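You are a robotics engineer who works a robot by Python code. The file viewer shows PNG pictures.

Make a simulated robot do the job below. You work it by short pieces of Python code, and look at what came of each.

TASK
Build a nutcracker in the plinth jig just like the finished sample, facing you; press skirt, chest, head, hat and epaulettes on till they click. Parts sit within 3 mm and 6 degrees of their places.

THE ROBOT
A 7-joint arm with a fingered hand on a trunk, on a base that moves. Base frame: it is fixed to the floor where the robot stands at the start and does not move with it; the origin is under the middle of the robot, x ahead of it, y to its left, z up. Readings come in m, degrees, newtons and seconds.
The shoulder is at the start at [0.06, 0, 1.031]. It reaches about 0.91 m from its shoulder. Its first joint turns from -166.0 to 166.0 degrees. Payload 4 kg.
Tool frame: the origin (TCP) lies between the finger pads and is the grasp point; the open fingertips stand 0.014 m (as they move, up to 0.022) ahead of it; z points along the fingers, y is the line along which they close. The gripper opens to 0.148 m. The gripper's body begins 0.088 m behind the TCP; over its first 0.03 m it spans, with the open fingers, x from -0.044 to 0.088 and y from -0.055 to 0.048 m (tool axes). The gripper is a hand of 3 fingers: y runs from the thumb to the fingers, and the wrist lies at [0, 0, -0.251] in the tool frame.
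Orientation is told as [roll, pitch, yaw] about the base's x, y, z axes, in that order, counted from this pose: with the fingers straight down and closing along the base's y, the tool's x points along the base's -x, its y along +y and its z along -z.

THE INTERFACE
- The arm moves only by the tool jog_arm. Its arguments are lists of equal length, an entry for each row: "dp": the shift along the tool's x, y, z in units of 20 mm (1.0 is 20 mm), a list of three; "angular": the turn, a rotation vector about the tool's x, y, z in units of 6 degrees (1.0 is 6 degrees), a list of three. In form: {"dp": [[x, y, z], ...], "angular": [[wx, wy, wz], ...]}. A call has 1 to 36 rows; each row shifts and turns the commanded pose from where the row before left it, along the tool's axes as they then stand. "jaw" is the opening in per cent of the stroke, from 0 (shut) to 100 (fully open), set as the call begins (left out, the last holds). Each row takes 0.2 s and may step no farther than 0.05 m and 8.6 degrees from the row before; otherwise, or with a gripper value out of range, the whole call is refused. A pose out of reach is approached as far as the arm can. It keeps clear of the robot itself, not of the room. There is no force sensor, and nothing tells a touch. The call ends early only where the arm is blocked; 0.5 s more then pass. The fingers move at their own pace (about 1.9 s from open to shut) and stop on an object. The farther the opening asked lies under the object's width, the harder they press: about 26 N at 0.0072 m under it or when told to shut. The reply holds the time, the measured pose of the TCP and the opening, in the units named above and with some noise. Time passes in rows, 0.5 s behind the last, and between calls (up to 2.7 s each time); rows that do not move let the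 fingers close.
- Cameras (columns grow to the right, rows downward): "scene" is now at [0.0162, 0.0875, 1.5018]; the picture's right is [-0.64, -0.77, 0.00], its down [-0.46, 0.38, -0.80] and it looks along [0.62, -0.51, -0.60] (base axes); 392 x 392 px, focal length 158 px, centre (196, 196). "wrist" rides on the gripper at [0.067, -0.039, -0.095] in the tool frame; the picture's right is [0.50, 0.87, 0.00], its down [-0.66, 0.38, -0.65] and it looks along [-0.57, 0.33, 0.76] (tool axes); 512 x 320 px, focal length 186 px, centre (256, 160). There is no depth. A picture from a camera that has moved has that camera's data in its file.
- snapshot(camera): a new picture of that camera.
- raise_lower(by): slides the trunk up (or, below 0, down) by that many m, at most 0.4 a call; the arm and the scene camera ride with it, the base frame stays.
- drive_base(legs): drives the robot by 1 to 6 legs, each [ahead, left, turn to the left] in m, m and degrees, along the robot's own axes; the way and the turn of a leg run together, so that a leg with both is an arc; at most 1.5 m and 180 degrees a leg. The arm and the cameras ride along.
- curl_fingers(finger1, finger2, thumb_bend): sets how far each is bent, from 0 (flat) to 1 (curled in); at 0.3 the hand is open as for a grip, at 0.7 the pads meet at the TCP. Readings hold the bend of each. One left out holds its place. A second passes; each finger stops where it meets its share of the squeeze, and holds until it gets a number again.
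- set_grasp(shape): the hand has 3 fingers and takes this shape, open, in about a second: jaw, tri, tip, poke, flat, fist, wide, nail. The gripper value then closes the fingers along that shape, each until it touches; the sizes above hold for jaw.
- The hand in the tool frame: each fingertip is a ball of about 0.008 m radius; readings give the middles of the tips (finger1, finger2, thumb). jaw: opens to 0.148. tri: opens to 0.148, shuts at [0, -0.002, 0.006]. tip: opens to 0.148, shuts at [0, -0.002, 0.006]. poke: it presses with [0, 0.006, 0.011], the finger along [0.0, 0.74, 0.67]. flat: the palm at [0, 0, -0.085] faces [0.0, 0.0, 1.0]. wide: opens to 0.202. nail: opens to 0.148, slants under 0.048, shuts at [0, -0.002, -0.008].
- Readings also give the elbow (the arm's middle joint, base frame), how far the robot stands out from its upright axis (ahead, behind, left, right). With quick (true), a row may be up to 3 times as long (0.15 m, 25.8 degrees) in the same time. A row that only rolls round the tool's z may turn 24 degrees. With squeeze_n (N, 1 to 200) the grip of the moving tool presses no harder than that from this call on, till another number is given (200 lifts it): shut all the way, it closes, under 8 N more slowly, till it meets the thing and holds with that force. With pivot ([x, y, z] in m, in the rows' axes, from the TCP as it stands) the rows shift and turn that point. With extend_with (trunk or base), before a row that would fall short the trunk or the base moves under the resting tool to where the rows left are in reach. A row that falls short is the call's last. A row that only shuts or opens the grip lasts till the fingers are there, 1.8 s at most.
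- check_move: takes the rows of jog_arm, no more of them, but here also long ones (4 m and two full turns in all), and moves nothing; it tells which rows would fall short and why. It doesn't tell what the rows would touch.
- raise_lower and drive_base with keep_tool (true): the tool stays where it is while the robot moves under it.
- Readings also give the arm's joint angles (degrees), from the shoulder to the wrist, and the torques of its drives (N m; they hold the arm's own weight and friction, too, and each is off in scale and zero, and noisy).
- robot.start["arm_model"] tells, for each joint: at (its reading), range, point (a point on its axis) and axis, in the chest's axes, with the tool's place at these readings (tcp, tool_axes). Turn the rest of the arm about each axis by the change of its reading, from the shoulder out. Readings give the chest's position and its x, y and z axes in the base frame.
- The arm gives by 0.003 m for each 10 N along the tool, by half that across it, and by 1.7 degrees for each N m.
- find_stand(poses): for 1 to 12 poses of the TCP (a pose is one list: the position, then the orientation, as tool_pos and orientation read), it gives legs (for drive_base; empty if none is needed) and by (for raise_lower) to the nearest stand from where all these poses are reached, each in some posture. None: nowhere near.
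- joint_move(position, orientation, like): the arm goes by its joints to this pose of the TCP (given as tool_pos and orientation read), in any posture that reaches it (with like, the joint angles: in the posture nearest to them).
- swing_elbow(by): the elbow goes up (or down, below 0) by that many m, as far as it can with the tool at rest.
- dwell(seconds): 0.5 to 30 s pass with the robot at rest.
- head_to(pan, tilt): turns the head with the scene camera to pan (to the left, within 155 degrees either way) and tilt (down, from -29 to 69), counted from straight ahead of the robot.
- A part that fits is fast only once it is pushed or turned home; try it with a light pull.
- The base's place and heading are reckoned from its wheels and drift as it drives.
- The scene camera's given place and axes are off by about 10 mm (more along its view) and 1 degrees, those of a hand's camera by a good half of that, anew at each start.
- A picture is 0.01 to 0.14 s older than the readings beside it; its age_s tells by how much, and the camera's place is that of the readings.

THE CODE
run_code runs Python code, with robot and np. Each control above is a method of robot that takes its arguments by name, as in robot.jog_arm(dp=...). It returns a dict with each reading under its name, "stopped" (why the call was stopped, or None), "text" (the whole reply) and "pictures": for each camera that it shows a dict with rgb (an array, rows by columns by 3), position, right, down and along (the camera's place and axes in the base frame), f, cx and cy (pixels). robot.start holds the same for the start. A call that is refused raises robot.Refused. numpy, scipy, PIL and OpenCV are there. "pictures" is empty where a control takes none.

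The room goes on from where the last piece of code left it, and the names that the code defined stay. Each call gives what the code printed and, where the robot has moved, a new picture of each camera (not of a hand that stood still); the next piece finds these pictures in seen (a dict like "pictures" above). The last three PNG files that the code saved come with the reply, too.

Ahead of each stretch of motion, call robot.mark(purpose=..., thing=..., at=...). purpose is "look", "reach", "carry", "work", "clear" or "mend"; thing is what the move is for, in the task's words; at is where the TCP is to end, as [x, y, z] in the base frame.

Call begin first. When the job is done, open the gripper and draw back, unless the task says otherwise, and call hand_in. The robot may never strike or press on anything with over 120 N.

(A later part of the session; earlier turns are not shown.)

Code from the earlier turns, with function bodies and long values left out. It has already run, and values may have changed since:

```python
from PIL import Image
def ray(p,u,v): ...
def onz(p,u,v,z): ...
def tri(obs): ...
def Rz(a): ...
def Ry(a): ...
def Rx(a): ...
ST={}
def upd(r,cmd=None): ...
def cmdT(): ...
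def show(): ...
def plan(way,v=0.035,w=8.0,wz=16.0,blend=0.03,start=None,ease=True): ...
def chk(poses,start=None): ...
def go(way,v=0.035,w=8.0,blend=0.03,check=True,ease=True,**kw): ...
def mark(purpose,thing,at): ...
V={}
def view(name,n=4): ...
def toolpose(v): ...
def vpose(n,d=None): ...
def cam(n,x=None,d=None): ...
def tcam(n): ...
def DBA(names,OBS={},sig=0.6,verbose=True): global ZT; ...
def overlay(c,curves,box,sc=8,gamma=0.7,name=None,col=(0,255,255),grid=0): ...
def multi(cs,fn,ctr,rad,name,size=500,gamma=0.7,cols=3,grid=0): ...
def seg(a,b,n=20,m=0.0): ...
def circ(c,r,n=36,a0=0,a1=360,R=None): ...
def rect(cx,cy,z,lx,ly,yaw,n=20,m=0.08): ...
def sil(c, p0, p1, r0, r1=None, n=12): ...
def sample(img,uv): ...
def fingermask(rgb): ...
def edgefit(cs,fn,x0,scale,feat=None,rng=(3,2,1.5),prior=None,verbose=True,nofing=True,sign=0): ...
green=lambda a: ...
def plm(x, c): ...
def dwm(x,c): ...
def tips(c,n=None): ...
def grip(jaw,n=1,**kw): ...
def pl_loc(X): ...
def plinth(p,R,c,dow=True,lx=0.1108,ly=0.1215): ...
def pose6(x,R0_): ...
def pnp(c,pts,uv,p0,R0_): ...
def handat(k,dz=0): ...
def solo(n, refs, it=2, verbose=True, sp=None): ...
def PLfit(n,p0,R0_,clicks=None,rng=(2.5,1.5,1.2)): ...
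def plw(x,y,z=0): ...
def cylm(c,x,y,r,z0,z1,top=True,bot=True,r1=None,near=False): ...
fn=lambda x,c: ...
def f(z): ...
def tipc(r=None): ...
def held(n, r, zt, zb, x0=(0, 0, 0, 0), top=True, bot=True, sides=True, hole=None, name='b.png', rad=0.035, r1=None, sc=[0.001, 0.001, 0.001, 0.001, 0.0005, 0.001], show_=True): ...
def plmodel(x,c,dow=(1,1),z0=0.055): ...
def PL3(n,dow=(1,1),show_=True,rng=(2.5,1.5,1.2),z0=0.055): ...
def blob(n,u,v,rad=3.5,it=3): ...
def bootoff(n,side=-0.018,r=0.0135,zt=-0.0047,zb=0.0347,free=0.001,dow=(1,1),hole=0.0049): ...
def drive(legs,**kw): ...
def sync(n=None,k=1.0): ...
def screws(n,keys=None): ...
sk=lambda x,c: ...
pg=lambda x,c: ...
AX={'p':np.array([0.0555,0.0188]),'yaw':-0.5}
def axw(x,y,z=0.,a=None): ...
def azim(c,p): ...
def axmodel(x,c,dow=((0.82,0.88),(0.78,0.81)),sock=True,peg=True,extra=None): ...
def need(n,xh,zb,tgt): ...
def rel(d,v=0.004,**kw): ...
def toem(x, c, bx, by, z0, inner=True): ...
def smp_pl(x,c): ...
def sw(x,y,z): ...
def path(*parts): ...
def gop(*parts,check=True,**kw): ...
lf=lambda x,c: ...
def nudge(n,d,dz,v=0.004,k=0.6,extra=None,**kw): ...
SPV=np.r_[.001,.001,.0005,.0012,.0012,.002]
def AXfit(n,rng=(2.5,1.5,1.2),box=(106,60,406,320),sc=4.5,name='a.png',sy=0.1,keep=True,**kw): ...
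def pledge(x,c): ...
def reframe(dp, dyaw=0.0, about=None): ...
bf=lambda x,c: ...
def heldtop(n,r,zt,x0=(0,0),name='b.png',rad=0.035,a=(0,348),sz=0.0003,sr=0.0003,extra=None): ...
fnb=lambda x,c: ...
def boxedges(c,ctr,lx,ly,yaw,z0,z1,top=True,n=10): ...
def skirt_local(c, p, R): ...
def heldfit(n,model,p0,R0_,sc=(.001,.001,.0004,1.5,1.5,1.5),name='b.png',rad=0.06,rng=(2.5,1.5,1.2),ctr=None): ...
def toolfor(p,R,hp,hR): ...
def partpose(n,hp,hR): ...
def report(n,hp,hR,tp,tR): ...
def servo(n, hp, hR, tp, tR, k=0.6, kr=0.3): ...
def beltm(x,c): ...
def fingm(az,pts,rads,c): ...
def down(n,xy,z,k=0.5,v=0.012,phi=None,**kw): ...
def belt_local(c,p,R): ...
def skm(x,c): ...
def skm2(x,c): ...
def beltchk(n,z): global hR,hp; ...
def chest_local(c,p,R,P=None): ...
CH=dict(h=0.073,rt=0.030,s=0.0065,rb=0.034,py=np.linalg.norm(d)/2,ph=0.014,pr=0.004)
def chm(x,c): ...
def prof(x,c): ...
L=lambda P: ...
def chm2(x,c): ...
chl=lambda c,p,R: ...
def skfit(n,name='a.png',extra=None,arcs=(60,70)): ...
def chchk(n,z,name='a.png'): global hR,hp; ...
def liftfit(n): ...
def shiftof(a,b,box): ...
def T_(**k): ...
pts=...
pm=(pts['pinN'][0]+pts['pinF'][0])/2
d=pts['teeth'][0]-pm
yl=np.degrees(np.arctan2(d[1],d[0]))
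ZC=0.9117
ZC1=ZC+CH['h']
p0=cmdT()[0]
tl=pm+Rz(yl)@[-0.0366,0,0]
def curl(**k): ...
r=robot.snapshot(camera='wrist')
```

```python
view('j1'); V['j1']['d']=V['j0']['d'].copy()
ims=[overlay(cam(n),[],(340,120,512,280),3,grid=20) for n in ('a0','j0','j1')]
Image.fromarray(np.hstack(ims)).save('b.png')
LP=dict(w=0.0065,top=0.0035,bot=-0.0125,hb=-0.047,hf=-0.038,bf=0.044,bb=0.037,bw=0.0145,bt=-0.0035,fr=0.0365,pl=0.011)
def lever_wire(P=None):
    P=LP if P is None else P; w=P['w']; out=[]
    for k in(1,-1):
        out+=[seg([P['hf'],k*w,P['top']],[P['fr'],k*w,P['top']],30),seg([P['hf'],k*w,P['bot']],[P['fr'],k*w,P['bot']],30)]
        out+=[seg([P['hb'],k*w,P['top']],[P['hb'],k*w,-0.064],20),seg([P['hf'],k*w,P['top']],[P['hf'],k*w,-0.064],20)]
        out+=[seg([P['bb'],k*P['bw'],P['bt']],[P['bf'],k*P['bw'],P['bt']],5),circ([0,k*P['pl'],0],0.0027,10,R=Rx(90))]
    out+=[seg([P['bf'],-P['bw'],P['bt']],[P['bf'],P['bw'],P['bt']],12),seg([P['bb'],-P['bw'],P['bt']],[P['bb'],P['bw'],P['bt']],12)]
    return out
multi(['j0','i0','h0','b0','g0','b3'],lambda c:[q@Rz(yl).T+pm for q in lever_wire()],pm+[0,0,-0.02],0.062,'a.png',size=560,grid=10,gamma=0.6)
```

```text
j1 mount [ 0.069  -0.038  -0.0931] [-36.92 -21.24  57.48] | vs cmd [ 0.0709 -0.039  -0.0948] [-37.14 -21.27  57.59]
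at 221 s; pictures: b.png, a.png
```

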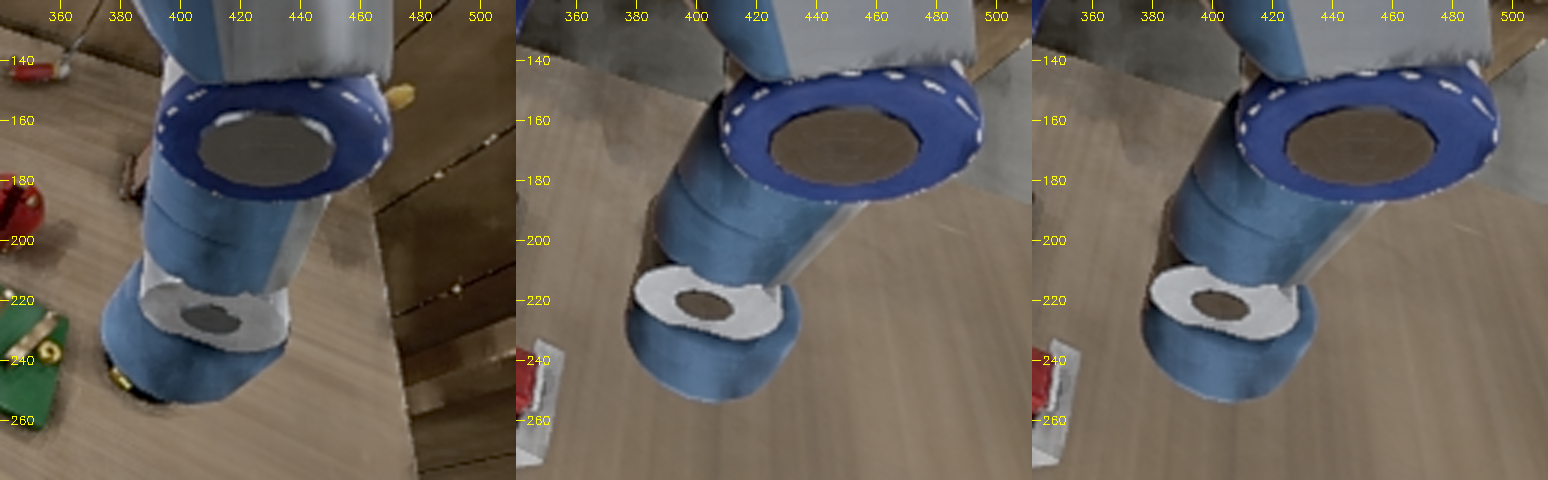

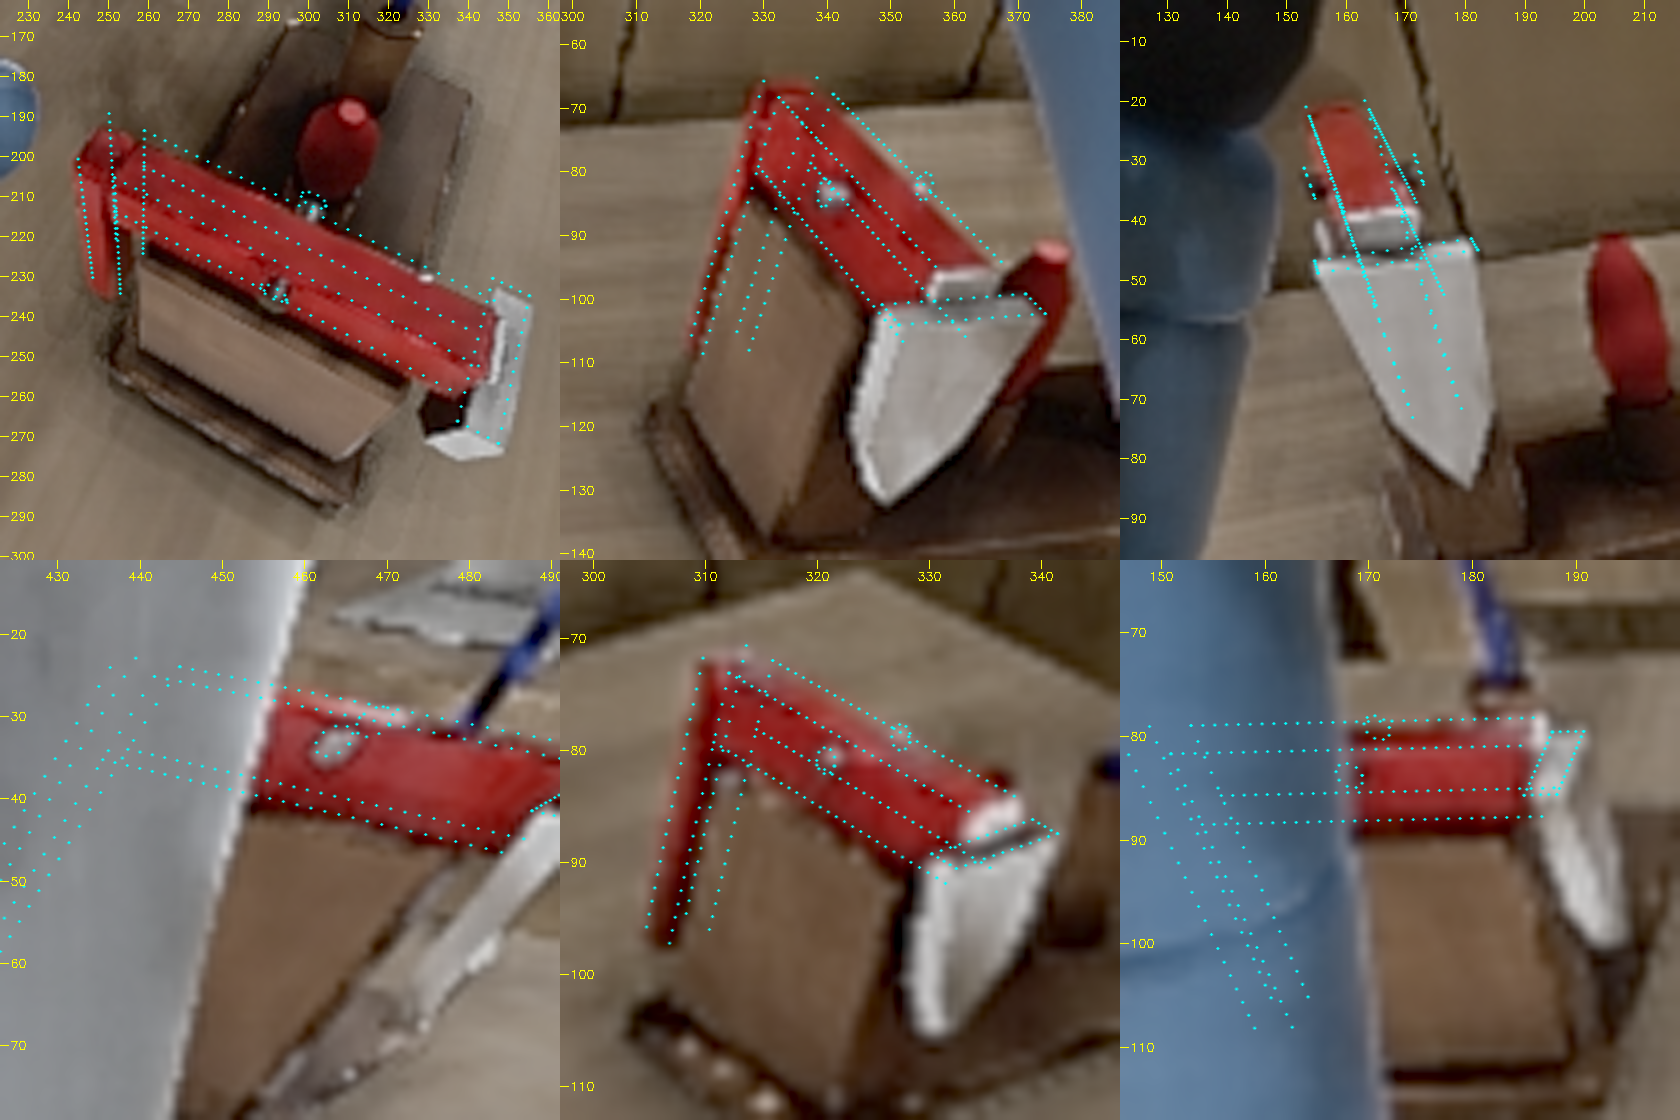

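```python
def balls(n,rad=0.008):
    c=tcam(n); out=[]
    for P in np.array(V[n]['r']['fingertips']):
        d=P-c['position']; d/=np.linalg.norm(d); a=np.cross(d,[0,0,1.]); a/=np.linalg.norm(a); R=np.stack([a,np.cross(d,a),d],1); out.append(circ(P,rad,24,R=R))
    return out
ims=[overlay(tcam(n),balls(n),(150,100,440,270),2.7,grid=20) for n in ('j0','h1','h2','b3')]
Image.fromarray(np.vstack([np.hstack(ims[:2]),np.hstack(ims[2:])])).save('a.png')
def levm(x,c):
    w=x[3]; top=x[4]; ch=0.0015
    q=[seg([-0.036,w-ch*0.5,top-ch*0.5],[-0.006,w-ch*0.5,top-ch*0.5],12),seg([0.006,w-ch*0.5,top-ch*0.5],[0.034,w-ch*0.5,top-ch*0.5],12)]
    return [a@Rz(x[2]).T+np.r_[x[:2],pm[2]] for a in q]
c=cam('j0'); Lv=lambda u,v,z:np.round(Rz(yl).T@(onz(c,u,v,pm[2]+z)-pm)*1e3,1)
for nm,u,v,z in (('bar far edge back',258,196.7,0.003),('bar far edge front',346,238.3,0.003),('bar near top back',253,208,0.002),('bar near top front',342,253.3,0.002),('bar near bot back',252,216.5,-0.012),('bar near bot front',335,260.5,-0.012),
   ('handle back near',241.5,202,0.002),('handle back far',248.5,193,0.003),('groove near',250.5,207,0.002),('groove far',257.5,197,0.003),
   ('beard FL',349,273.7,-0.004),('beard BL',339,268,-0.004),('beard FR',356.2,237.8,-0.004),('beard BR',347.3,232.8,-0.004),('pinN',292,236,0),('pinF',301.3,213,0.002)): print(nm,Lv(u,v,z))
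print(T_(j0=(349,273.7),h0=(154.5,47.8),i0=(350.3,103.3)),T_(j0=(356.2,237.8),h0=(181,44),i0=(374,101.3)))
```

```text
bar far edge back [-37.5   3.6   3. ]
bar far edge front [36.6  4.9  3. ]
bar near top back [-36.3  -7.3   2. ]
bar near top front [36.6 -6.6  2. ]
bar near bot back [-36.7  -8.9 -12. ]
bar near bot front [ 36.4  -8.4 -12. ]
handle back near [-47.7  -7.3   2. ]
handle back far [-46.7   2.8   3. ]
groove near [-38.6  -7.5   2. ]
groove far [-37.8   3.2   3. ]
beard FL [ 45.2 -15.   -4. ]
beard BL [ 38.4 -14.9  -4. ]
beard FR [45.1 12.8 -4. ]
beard BR [38.3 13.4 -4. ]
pinN [  1. -12.   0.]
pinF [0.6 8.2 2. ]
(array([ 0.1904, -0.3285,  0.8234]), np.float64(0.7)) (array([ 0.1896, -0.3569,  0.8235]), np.float64(1.2))
at 221 s; pictures: a.png
```

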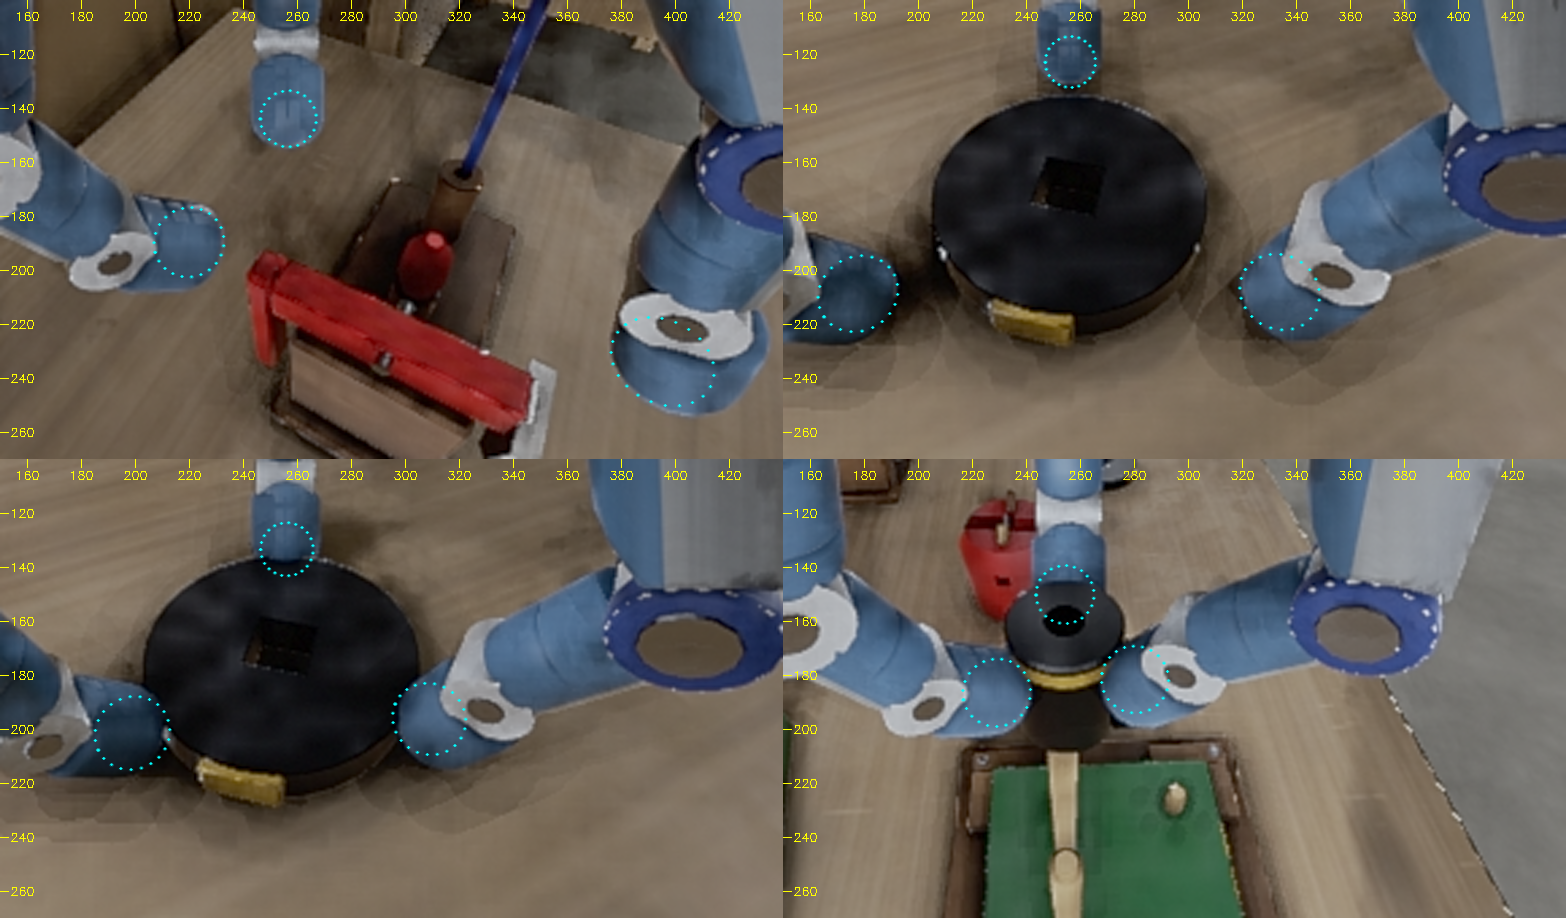

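```python
pl=pm+Rz(yl)@[0.0006,-0.0015,0]; yl=179.7
LP.update(hb=-0.0475,bf=0.0445,bb=0.0378,bw=0.014,bt=-0.004,top=0.003,pl=0.0105)
r=robot.set_grasp(shape='wide'); upd(r,(ST['cp'],ST['cR'])); print(r['fingertips'],r['grip_width'])
tl=pl+Rz(yl)@[-0.0355,0,0]
e=vpose('j0')[0]-cmdT()[0]
go([(np.r_[tl[:2]-0.5*e[:2],0.845],-60.3)],v=0.007,jaw=84); print(ST['r']['fingertips'])
view('j2'); solo('j2',['j0','a2','h0','i0','i1','g0','h1'],sp=SPV)
overlay(cam('j2'),[q@Rz(yl).T+pl for q in lever_wire()],(0,0,512,320),3,name='a.png',grid=20)
```

```text
[[0.0945, 0.0544, -0.0098], [-0.0946, 0.0541, -0.011], [-0.0001, -0.1052, -0.0092]] 0.1731
t 223.4 T [ 0.2709 -0.3427  0.8444] rpy [  0.2   0.  -90.6] phi -60.6 err mm [ 1.   1.9 -0.6] deg [-0.   -0.2  -0.29] w 0.1616 stop None
  q [6.4, 68.5, -45.1, 63.5, 46.9, 64.7, -50.3] tau [-0.27, -27.49, -3.15, -4.29, 0.0, -0.04, -0.07] bend [0.22, 0.22, 0.2]
[[0.0786, 0.0465, -0.0005], [-0.0792, 0.0457, 0.0001], [0.0001, -0.0933, 0.0004]]
j2 mount [ 0.0677 -0.0386 -0.0952] [-36.99 -21.48  57.27] | vs cmd [ 0.0698 -0.0375 -0.0945] [-37.13 -21.48  57.6 ]
j2 matches [('j0', 33), ('a2', 6), ('h0', 9), ('i0', 17), ('i1', 17), ('g0', 13), ('h1', 5)] d [-0.4  -0.77  0.8 ] [-0.02  0.03 -0.11] rms 0.34 pose [ 0.2706 -0.3432  0.8453]
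at 224 s; pictures: scene, wrist, a.png
```

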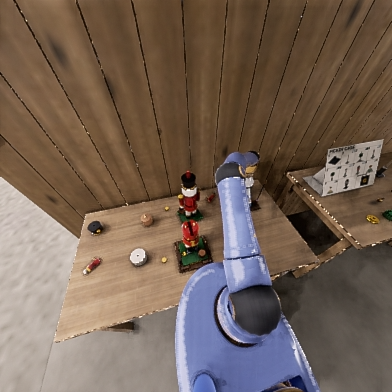

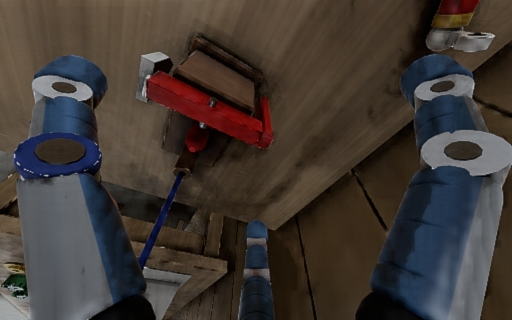

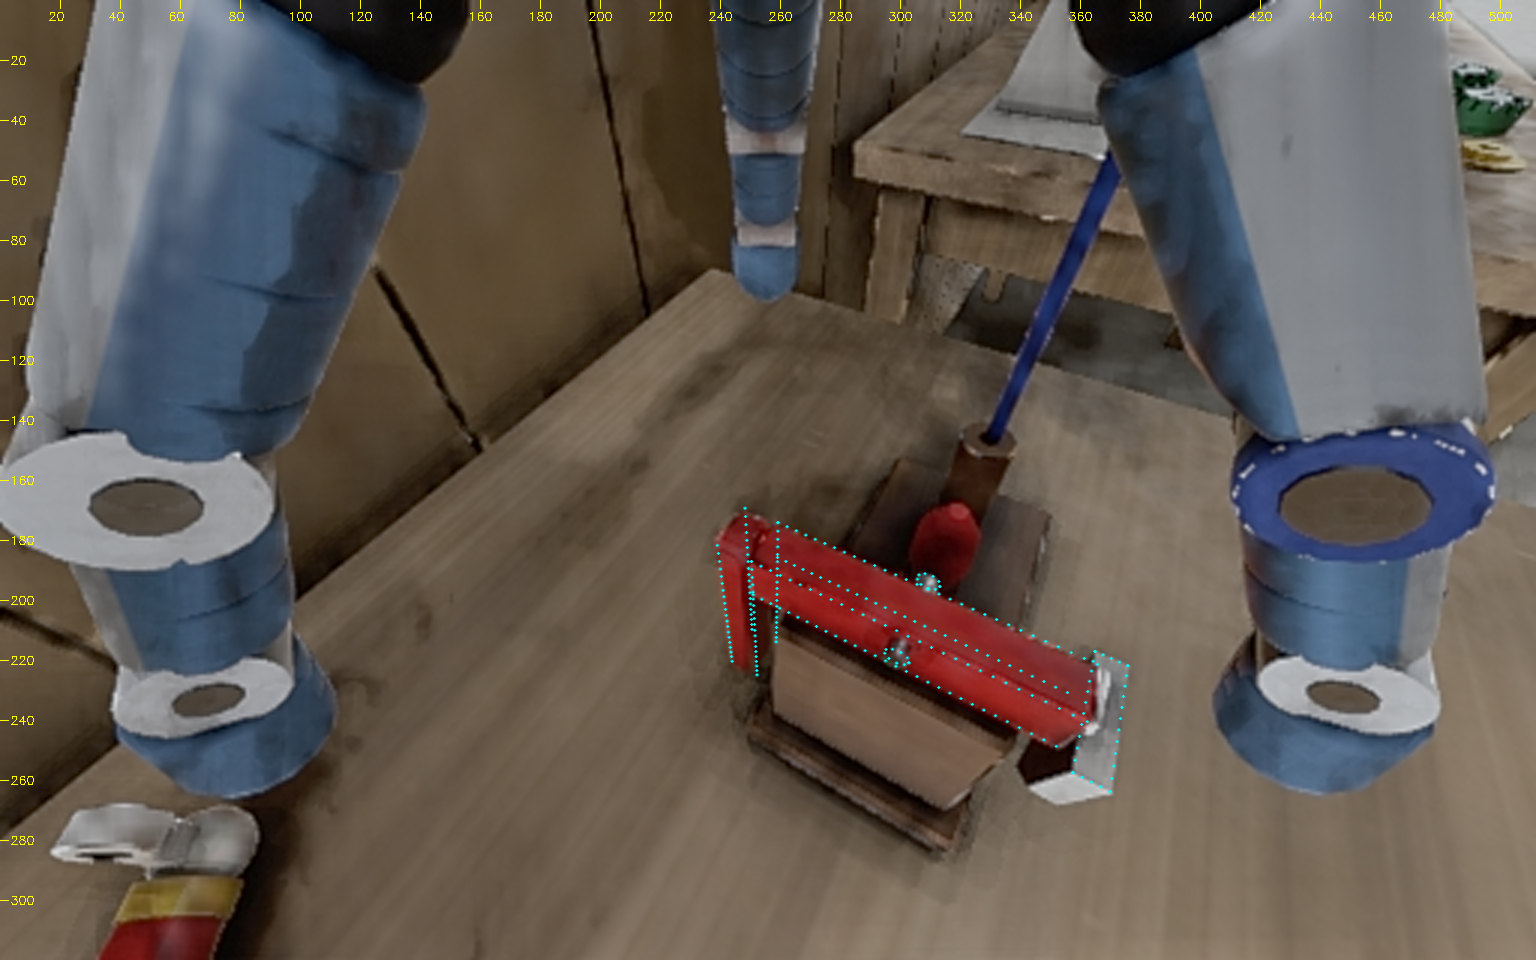

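```python
c=tcam('j2')
for u,v in ((447,231.5),(451,168)):
    o,d=ray(c,u,v)
    for off in (0.008,0.011): P=o+d*(off-o[0])/d[0]; print(off,np.round(P*1e3,1))
e=vpose('j2')[0]-cmdT()[0]; print(e)
t1=pl+Rz(yl)@[-0.0360,0,0]; t2=pl+Rz(yl)@[-0.0405,0,0]
go([(np.r_[t1[:2]-0.6*e[:2],0.8185],None),(np.r_[t2[:2]-0.6*e[:2],0.8150],None)],v=0.008,blend=0.002)
view('j3'); solo('j3',['j0','j2','a2','h0','i0','i1','g0','h1'],sp=SPV)
pt,Rt=vpose('j3'); print('TCP in lever frame',Rz(yl).T@(pt-pl), 'thumb',Rz(yl).T@(pt+Rt@ST['r']['fingertips'][2]-pl))
overlay(cam('j3'),[q@Rz(yl).T+pl for q in lever_wire()],(200,100,512,300),4.5,name='a.png',grid=20)
```

```text
0.008 [  8.  -88.1 -23.2]
0.011 [ 11.  -85.6 -26.8]
0.008 [  8.  -71.1 -51.4]
0.011 [ 11.  -69.4 -53.6]
[0.0007 0.0014 0.0003]
t 225.1 T [ 0.2734 -0.3439  0.8167] rpy [  0.2   0.  -90.6] phi -60.6 err mm [-0.6  0.5  1.7] deg [-0.   -0.2  -0.29] w 0.1653 stop None
  q [7.4, 71.6, -43.6, 61.6, 47.4, 62.8, -49.7] tau [-0.04, -27.36, -3.01, -4.44, -0.04, 0.02, -0.04] bend [0.21, 0.21, 0.17]
j3 mount [ 0.0695 -0.0385 -0.0949] [-36.84 -21.35  57.39] | vs cmd [ 0.0701 -0.0391 -0.0965] [-36.98 -21.36  57.72]
j3 matches [('j0', 22), ('j2', 30), ('h0', 4), ('i0', 14), ('i1', 14), ('g0', 10)] d [ 0.76  0.05 -0.21] [-0.05  0.05 -0.03] rms 0.38 pose [ 0.2742 -0.3426  0.8164]
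TCP in lever frame [-0.0403 -0.0009 -0.0093] thumb [ 0.053  -0.0016 -0.0099]
at 225 s; pictures: scene, wrist, a.png
```

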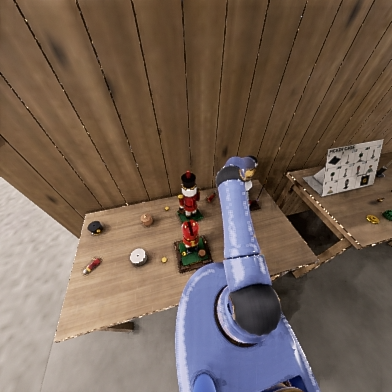

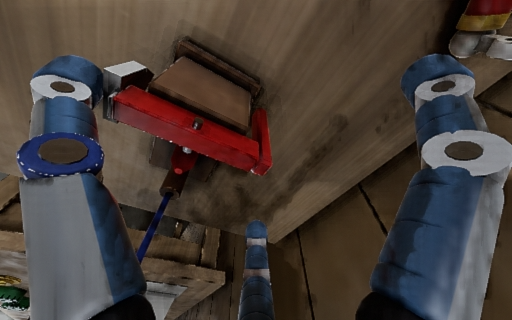

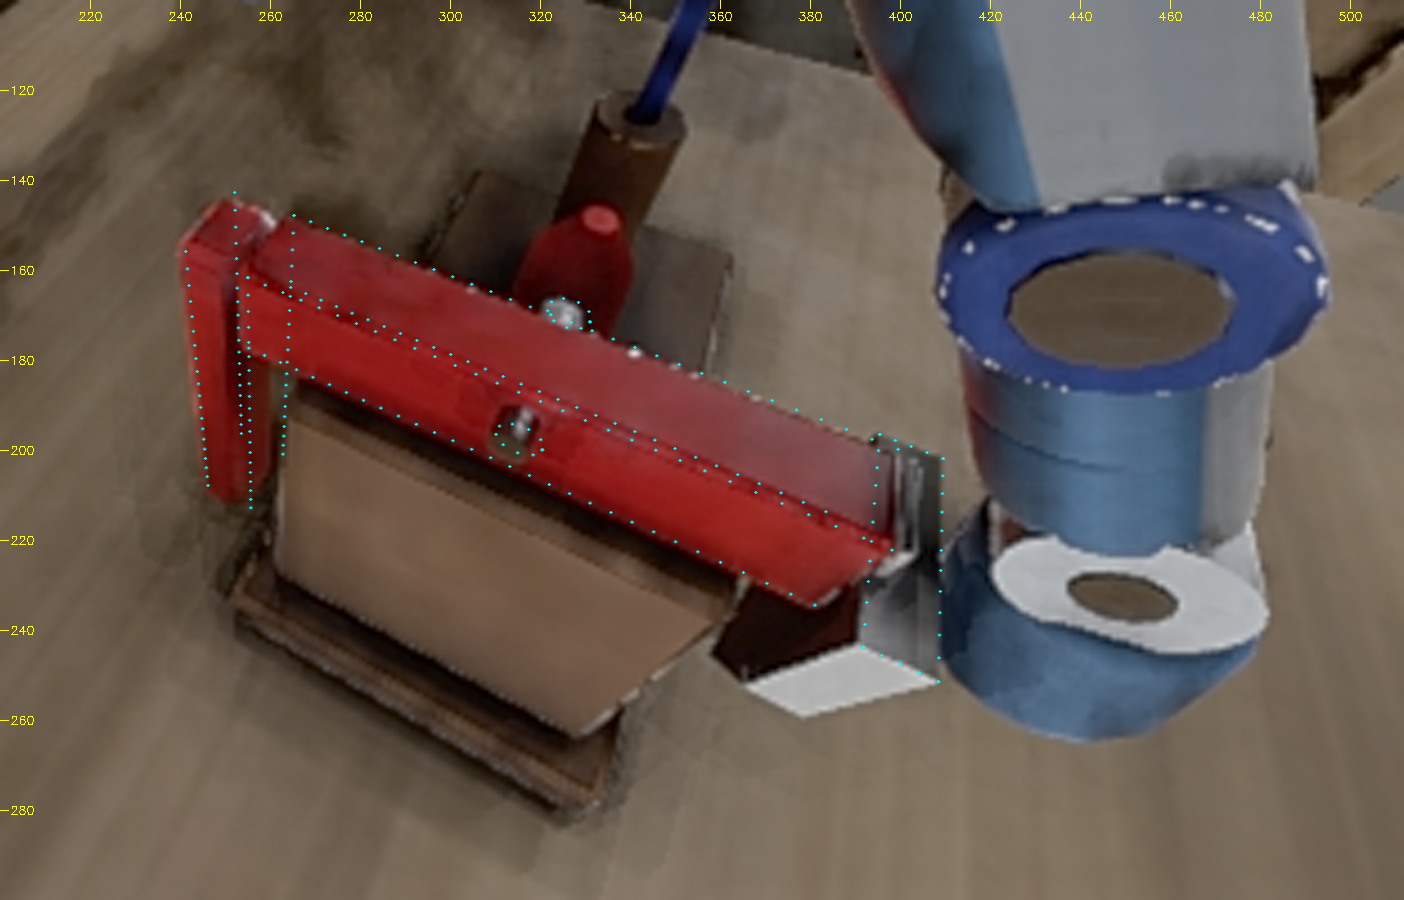

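```python
curl(finger1=0.62,finger2=0.62)
view('j4'); V['j4']['d']=V['j3']['d'].copy()
overlay(cam('j4'),[q@Rz(yl).T+pl for q in lever_wire()],(150,100,512,300),4,name='a.png',grid=20)
```

```text
t 226.4 T [ 0.2733 -0.3439  0.817 ] rpy [  0.2   0.  -90.6] phi -60.6 err mm [-0.7  0.4  2. ] deg [-0.   -0.2  -0.29] w 0.0985 stop None
  q [7.3, 71.6, -43.6, 61.7, 47.4, 62.7, -49.8] tau [-0.21, -27.14, -3.03, -4.51, -0.03, 0.05, -0.03] bend [0.56, 0.56, 0.32]
  tips [[0.0276, 0.0159, 0.0081], [-0.0283, 0.0168, 0.0078], [0.0001, -0.0933, 0.0004]] R [31.9 32.9 93.3]
j4 mount [ 0.0695 -0.0385 -0.0948] [-36.87 -21.35  57.4 ] | vs cmd [ 0.0701 -0.0392 -0.0967] [-37.01 -21.35  57.73]
at 226 s; pictures: scene, wrist, a.png
```

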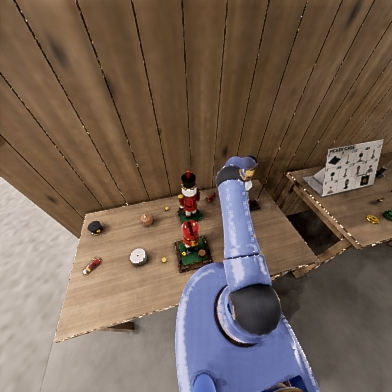

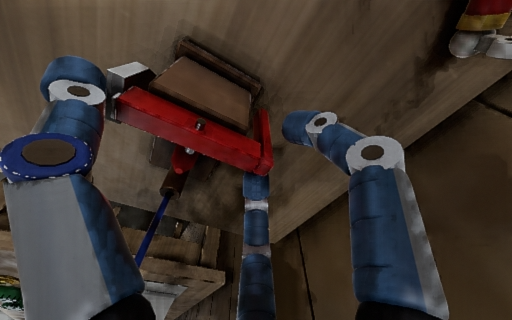

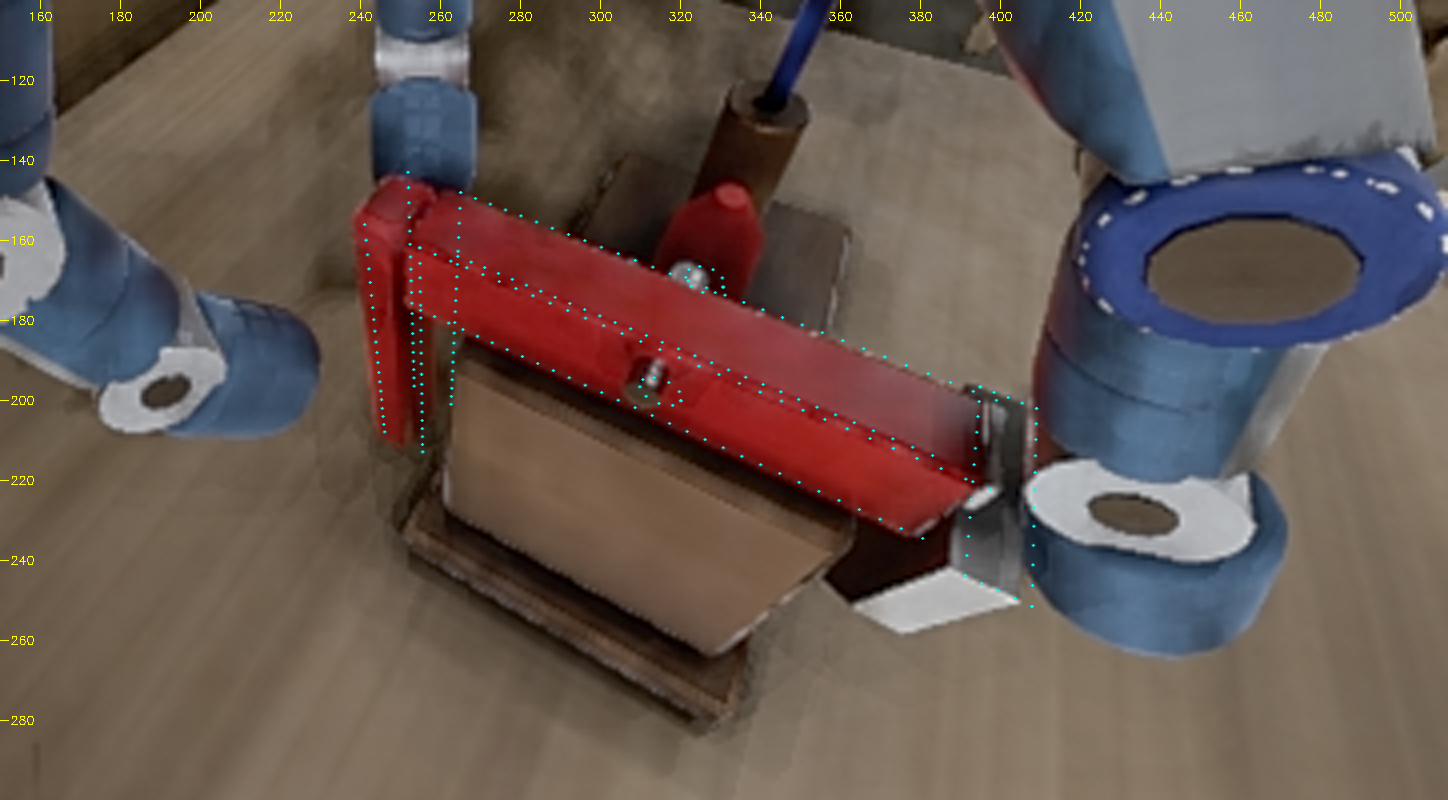

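```python
def lever_local(c,p,R):
    P=LP; w=P['w']; cl=R.T@(c['position']-p); k=np.sign(cl[1]); ch=0.0012
    out=[seg([-0.034,-k*(w-ch),P['top']],[-0.006,-k*(w-ch),P['top']],10),seg([0.008,-k*(w-ch),P['top']],[0.033,-k*(w-ch),P['top']],10),
         seg([-0.034,k*w,P['bot']+ch],[0.033,k*w,P['bot']+ch],20),
         seg([P['hb']+0.0003,k*(w-ch),-0.004],[P['hb']+0.0003,k*(w-ch),-0.058],14),
         seg([P['bb']+0.001,k*P['bw'],P['bt']],[P['bf']-0.001,k*P['bw'],P['bt']],5),
         seg([P['bf'],k*P['bw'],P['bt']-0.002],[P['bf'],k*(P['bw']-0.0035),P['bt']-0.026],8),seg([P['bb'],k*P['bw'],P['bt']-0.002],[P['bb'],k*(P['bw']-0.0035),P['bt']-0.026],8),
         seg([P['bb'],k*0.008,P['bt']],[P['bb'],k*(P['bw']-0.001),P['bt']],5),circ([0,k*P['pl'],0],0.0027,10,180,360,R=Rx(90))]
    return [q@R.T+p for q in out]
f=lambda x,c:lever_local(c,np.r_[x[:2],pl[2]],Rz(x[2]))
x3=edgefit(['j3'],f,[*pl[:2],yl],[.002,.002,1],rng=(2.5,1.5,1.2))
x4=edgefit(['j4'],f,[pl[0]+0.0017,pl[1],yl],[.002,.002,1],rng=(2.5,1.5,1.2))
overlay(cam('j4'),f(x4,cam('j4')),(220,120,440,280),6,name='b.png',grid=20)
o,d=ray(tcam('j4'),433,228); print([np.round((o+d*(off-o[0])/d[0])*1e3,1) for off in (0.008,0.011)])
pl4=np.r_[x4[:2],pl[2]]; Rl=Rz(x4[2]); pp=np.array([0,0.0082,0.006])
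pt,Rt=vpose('j4'); print('pinch now',Rl.T@(pt+Rt@pp-pl4))
c_,cR=cmdT(); Rn=Ry(-15)@cR
dlt=(pl4+Rl@[-0.0445,0,-0.005])-(pt+Rt@pp); print(dlt)
pn=c_+cR@pp+dlt-Rn@pp+0.4*(pt-c_)*[1,1,0]
print(chk(plan([(pn,Rn)],v=0.004,w=4)))
pj=axw(0.0445,0,ZC1-0.014)-Rn@pp
print(chk(plan([(pn,Rn),(pn+[0,0,0.08],Rn),([0.1,-0.17,1.05],Rn),(pj+[0,0,0.08],Rn),(pj,Rn)],v=0.04)))
```

```text
fit [  0.2346  -0.3427 180.6698] sd [0.0001 0.0001 0.0977] rms 0.89
fit [  0.2358  -0.3426 180.7358] sd [0.0001 0.0001 0.1002] rms 0.87
[array([  8. , -84.4, -21.9]), array([ 11. , -82. , -25.6])]
pinch now [-0.0466  0.0007 -0.0151]
[-0.0021  0.0007  0.0101]
every row is in reach
every row is in reach
at 226 s; pictures: scene, wrist, b.png
```

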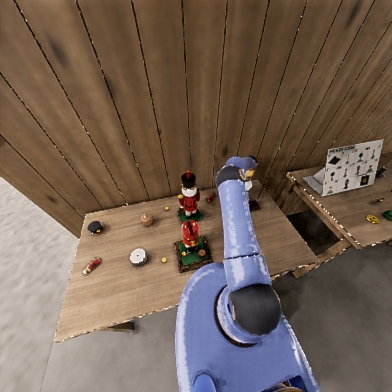

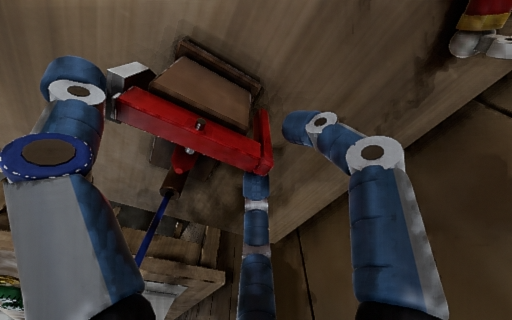

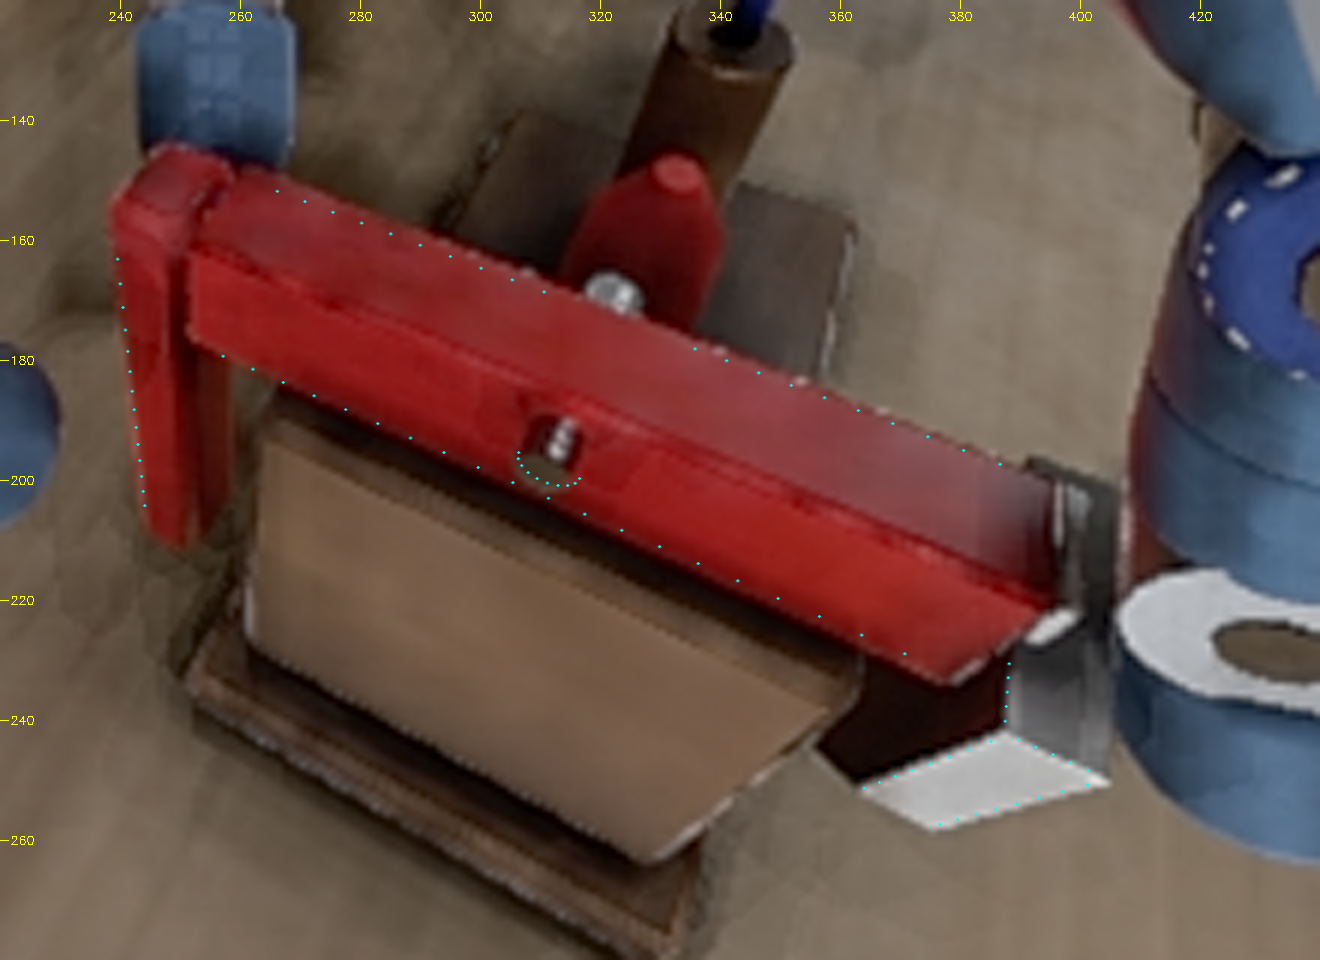

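```python
LP['hb']=-0.048
go([(pn,Rn)],v=0.004,w=4); print(ST['r']['fingertips'])
view('j5'); solo('j5',['j0','j2','j3','a2','h0','i0','i1','g0'],sp=SPV)
x5=edgefit(['j5'],f,x4,[.002,.002,1],rng=(3,2.5,1.5,1.2))
pl5=np.r_[x5[:2],pl[2]]; Rl=Rz(x5[2]); pt,Rt=vpose('j5'); print('pinch now',Rl.T@(pt+Rt@pp-pl5),[Rl.T@(pt+Rt@t-pl5) for t in ST['r']['fingertips']])
overlay(cam('j5'),f(x5,cam('j5')),(170,100,480,290),4.5,name='b.png',grid=20)
```

```text
t 228.2 T [ 0.2715 -0.3418  0.8239] rpy [ 15.2  -0.1 -90.5] phi -60.5 err mm [0.8 1.2 1.2] deg [-0.18 -0.2  -0.2 ] w 0.0907 stop None
  q [8.2, 60.9, -36.2, 82.5, 60.7, 43.6, -69.9] tau [-0.02, -25.03, -2.59, -4.58, 0.21, -0.04, -0.02] bend [0.62, 0.62, 0.34]
[[0.0196, 0.0114, 0.006], [-0.0205, 0.0114, 0.0054], [0.0001, -0.0933, 0.0004]]
j5 mount [ 0.0694 -0.0369 -0.0951] [-37.07 -21.24  57.38] | vs cmd [ 0.071  -0.0361 -0.0957] [-37.34 -21.39  57.51]
j5 matches [('j0', 20), ('j2', 19), ('j3', 18), ('h0', 6), ('i0', 12), ('i1', 15), ('g0', 8)] d [-0.42 -0.23  0.46] [ 0.04 -0.   -0.11] rms 0.29 pose [ 0.272  -0.3408  0.8246]
fit [  0.2372  -0.3425 181.9698] sd [0.0001 0.0001 0.115 ] rms 0.61
pinch now [-0.0443 -0.0001 -0.0047] [array([-0.0483, -0.0195, -0.0039]), array([-0.0463,  0.0205, -0.0033]), array([ 0.055 , -0.0047, -0.026 ])]
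at 228 s; pictures: scene, wrist, b.png
```

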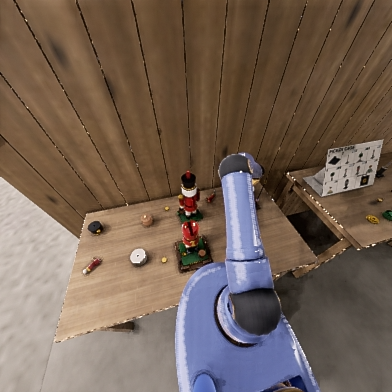

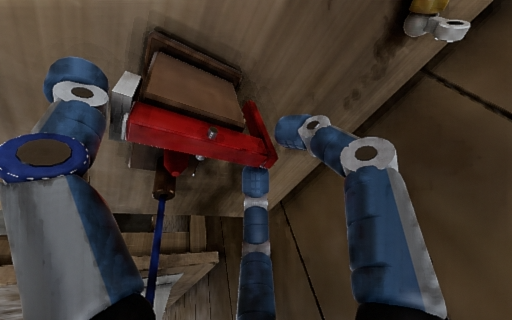

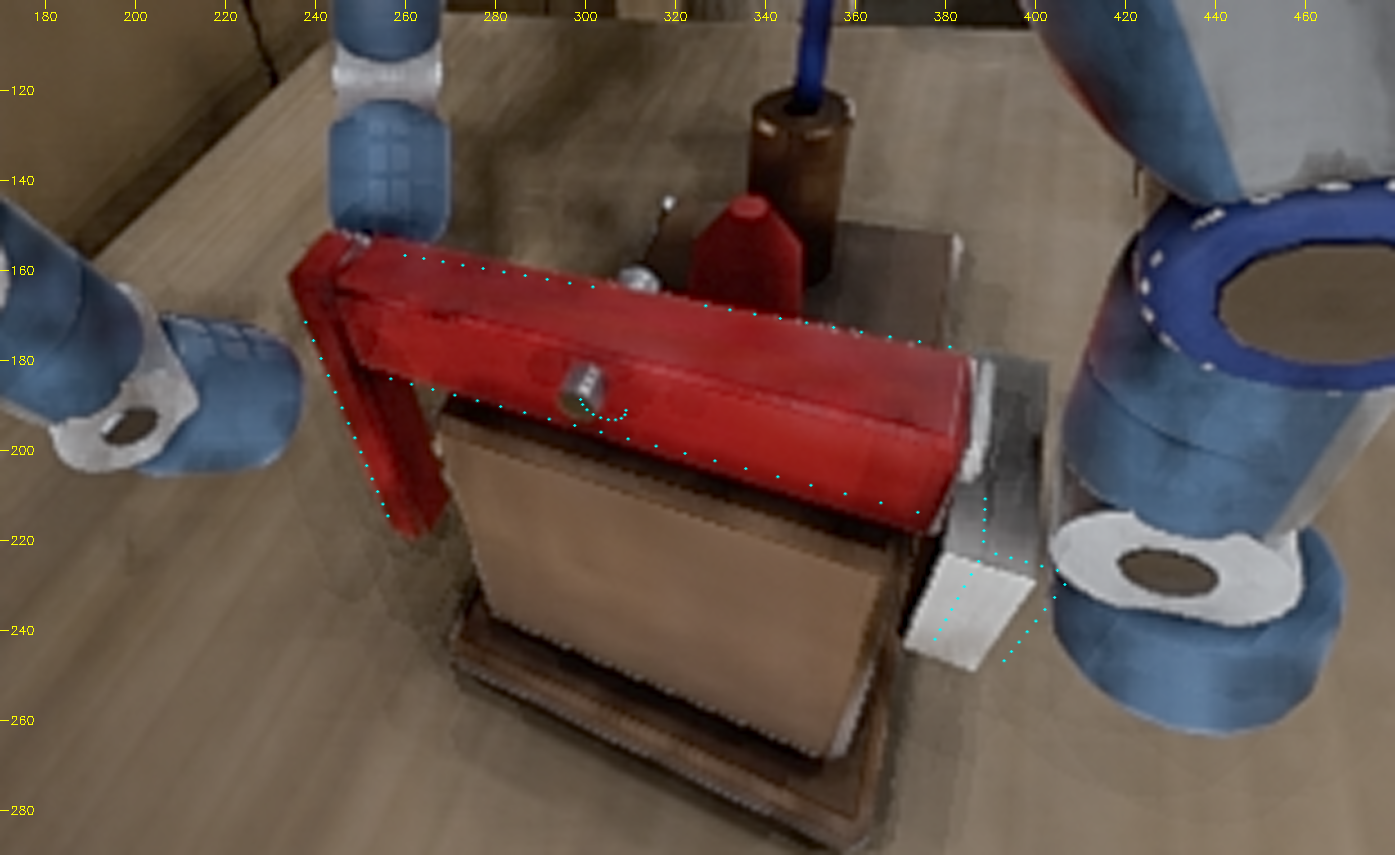

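```python
f6=lambda x,c:lever_local(c,x[:3],Rz(x[3])@Ry(x[4]))
x5=edgefit(['j5'],f6,[0.2405,-0.3425,pl[2],181,0],[.002,.002,.0005,1,1],rng=(3,2.5,1.5,1.2))
pl5=x5[:3]; Rl=Rz(x5[3])@Ry(x5[4]); pt,Rt=vpose('j5'); print('pinch now',Rl.T@(pt+Rt@pp-pl5),[Rl.T@(pt+Rt@t-pl5) for t in ST['r']['fingertips']])
overlay(cam('j5'),f6(x5,cam('j5')),(170,100,480,290),4.5,name='b.png',grid=20)
```

```text
fit [  0.2397  -0.342    0.8271 178.8615  -0.5524] sd [0.0001 0.0001 0.0002 0.1235 0.1813] rms 0.8
pinch now [-0.0418 -0.0019 -0.0057] [array([-0.0447, -0.0215, -0.0048]), array([-0.0449,  0.0186, -0.0042]), array([ 0.0574, -0.0011, -0.0279])]
at 228 s; pictures: b.png
```

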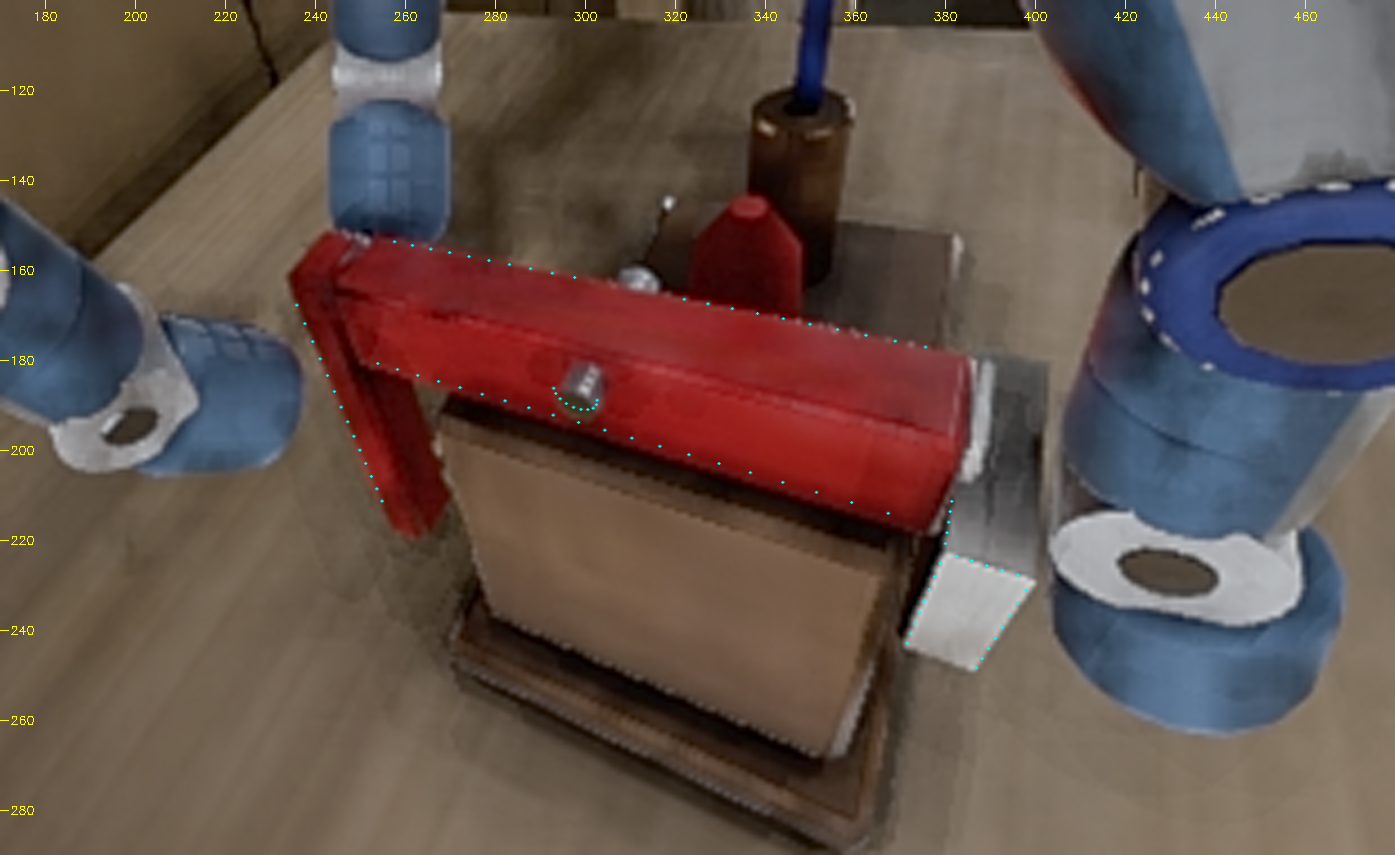

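```python
c_,cR=cmdT(); Rn=Ry(4)@cR
pn=c_+cR@pp+[0.0025,-0.001,0.002]-Rn@pp
go([(pn,Rn)],v=0.002,w=2)
curl(finger1=0.72,finger2=0.72)
view('j6'); solo('j6',['j0','j2','j3','j5','a2','h0','i0','i1','g0'],sp=SPV)
f7=lambda x,c:lever_local(c,x[:3],Rz(x[3])@Ry(x[4])@Rx(x[5]))
x6=edgefit(['j6'],f7,[0.2395,-0.342,pl[2]+0.0005,179.5,0,0],[.002,.002,.0007,1,1,1],rng=(3,2.5,1.5,1.2))
pl6=x6[:3]; Rl=Rz(x6[3])@Ry(x6[4])@Rx(x6[5]); pt,Rt=vpose('j6'); print([np.round(Rl.T@(pt+Rt@t-pl6)*1e3,1) for t in ST['r']['fingertips']])
overlay(cam('j6'),f7(x6,cam('j6')),(170,100,480,290),4.5,name='b.png',grid=20)
```

```text
t 229.3 T [ 0.2742 -0.3434  0.8257] rpy [ 11.3   0.1 -90.7] phi -60.7 err mm [0.7 0.5 0.3] deg [ 0.04 -0.3  -0.4 ] w 0.0907 stop None
  q [7.2, 63.5, -39.2, 77.2, 56.1, 48.9, -63.3] tau [0.06, -24.91, -3.02, -4.72, 0.04, -0.01, -0.03] bend [0.62, 0.62, 0.34]
t 230.2 T [ 0.2745 -0.3434  0.8262] rpy [ 11.3   0.1 -90.7] phi -60.7 err mm [1.  0.5 0.8] deg [ 0.04 -0.3  -0.4 ] w 0.0845 stop None
  q [7.2, 63.4, -39.2, 77.2, 56.1, 49.0, -63.2] tau [-0.1, -23.95, -2.76, -3.83, -0.07, 0.06, -0.04] bend [0.67, 0.67, 0.34]
  tips [[0.0127, 0.005, 0.0063], [-0.0115, 0.0036, 0.007], [-0.0002, -0.0936, -0.0007]] R [13.6 12.1 93.6]
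j6 mount [ 0.0674 -0.0386 -0.0958] [-37.1  -21.34  57.29] | vs cmd [ 0.0683 -0.0375 -0.0962] [-37.34 -21.37  57.73]
j6 matches [('j0', 23), ('j2', 24), ('j3', 22), ('j5', 21), ('h0', 7), ('i0', 17), ('i1', 19), ('g0', 9)] d [-0.66 -0.09  0.51] [-0.04  0.03  0.02] rms 0.3 pose [ 0.2739 -0.3433  0.8271]
fit [  0.2393  -0.3422   0.8269 178.3748  -2.2      0.4388] sd [0.0001 0.0002 0.0003 0.2307 0.2831 0.4624] rms 0.66
[array([-40.7, -12.7,  -3.3]), array([-39.9,  11.5,  -4.5]), array([ 56.6,   1.8, -19.7])]
at 230 s; pictures: scene, wrist, b.png
```

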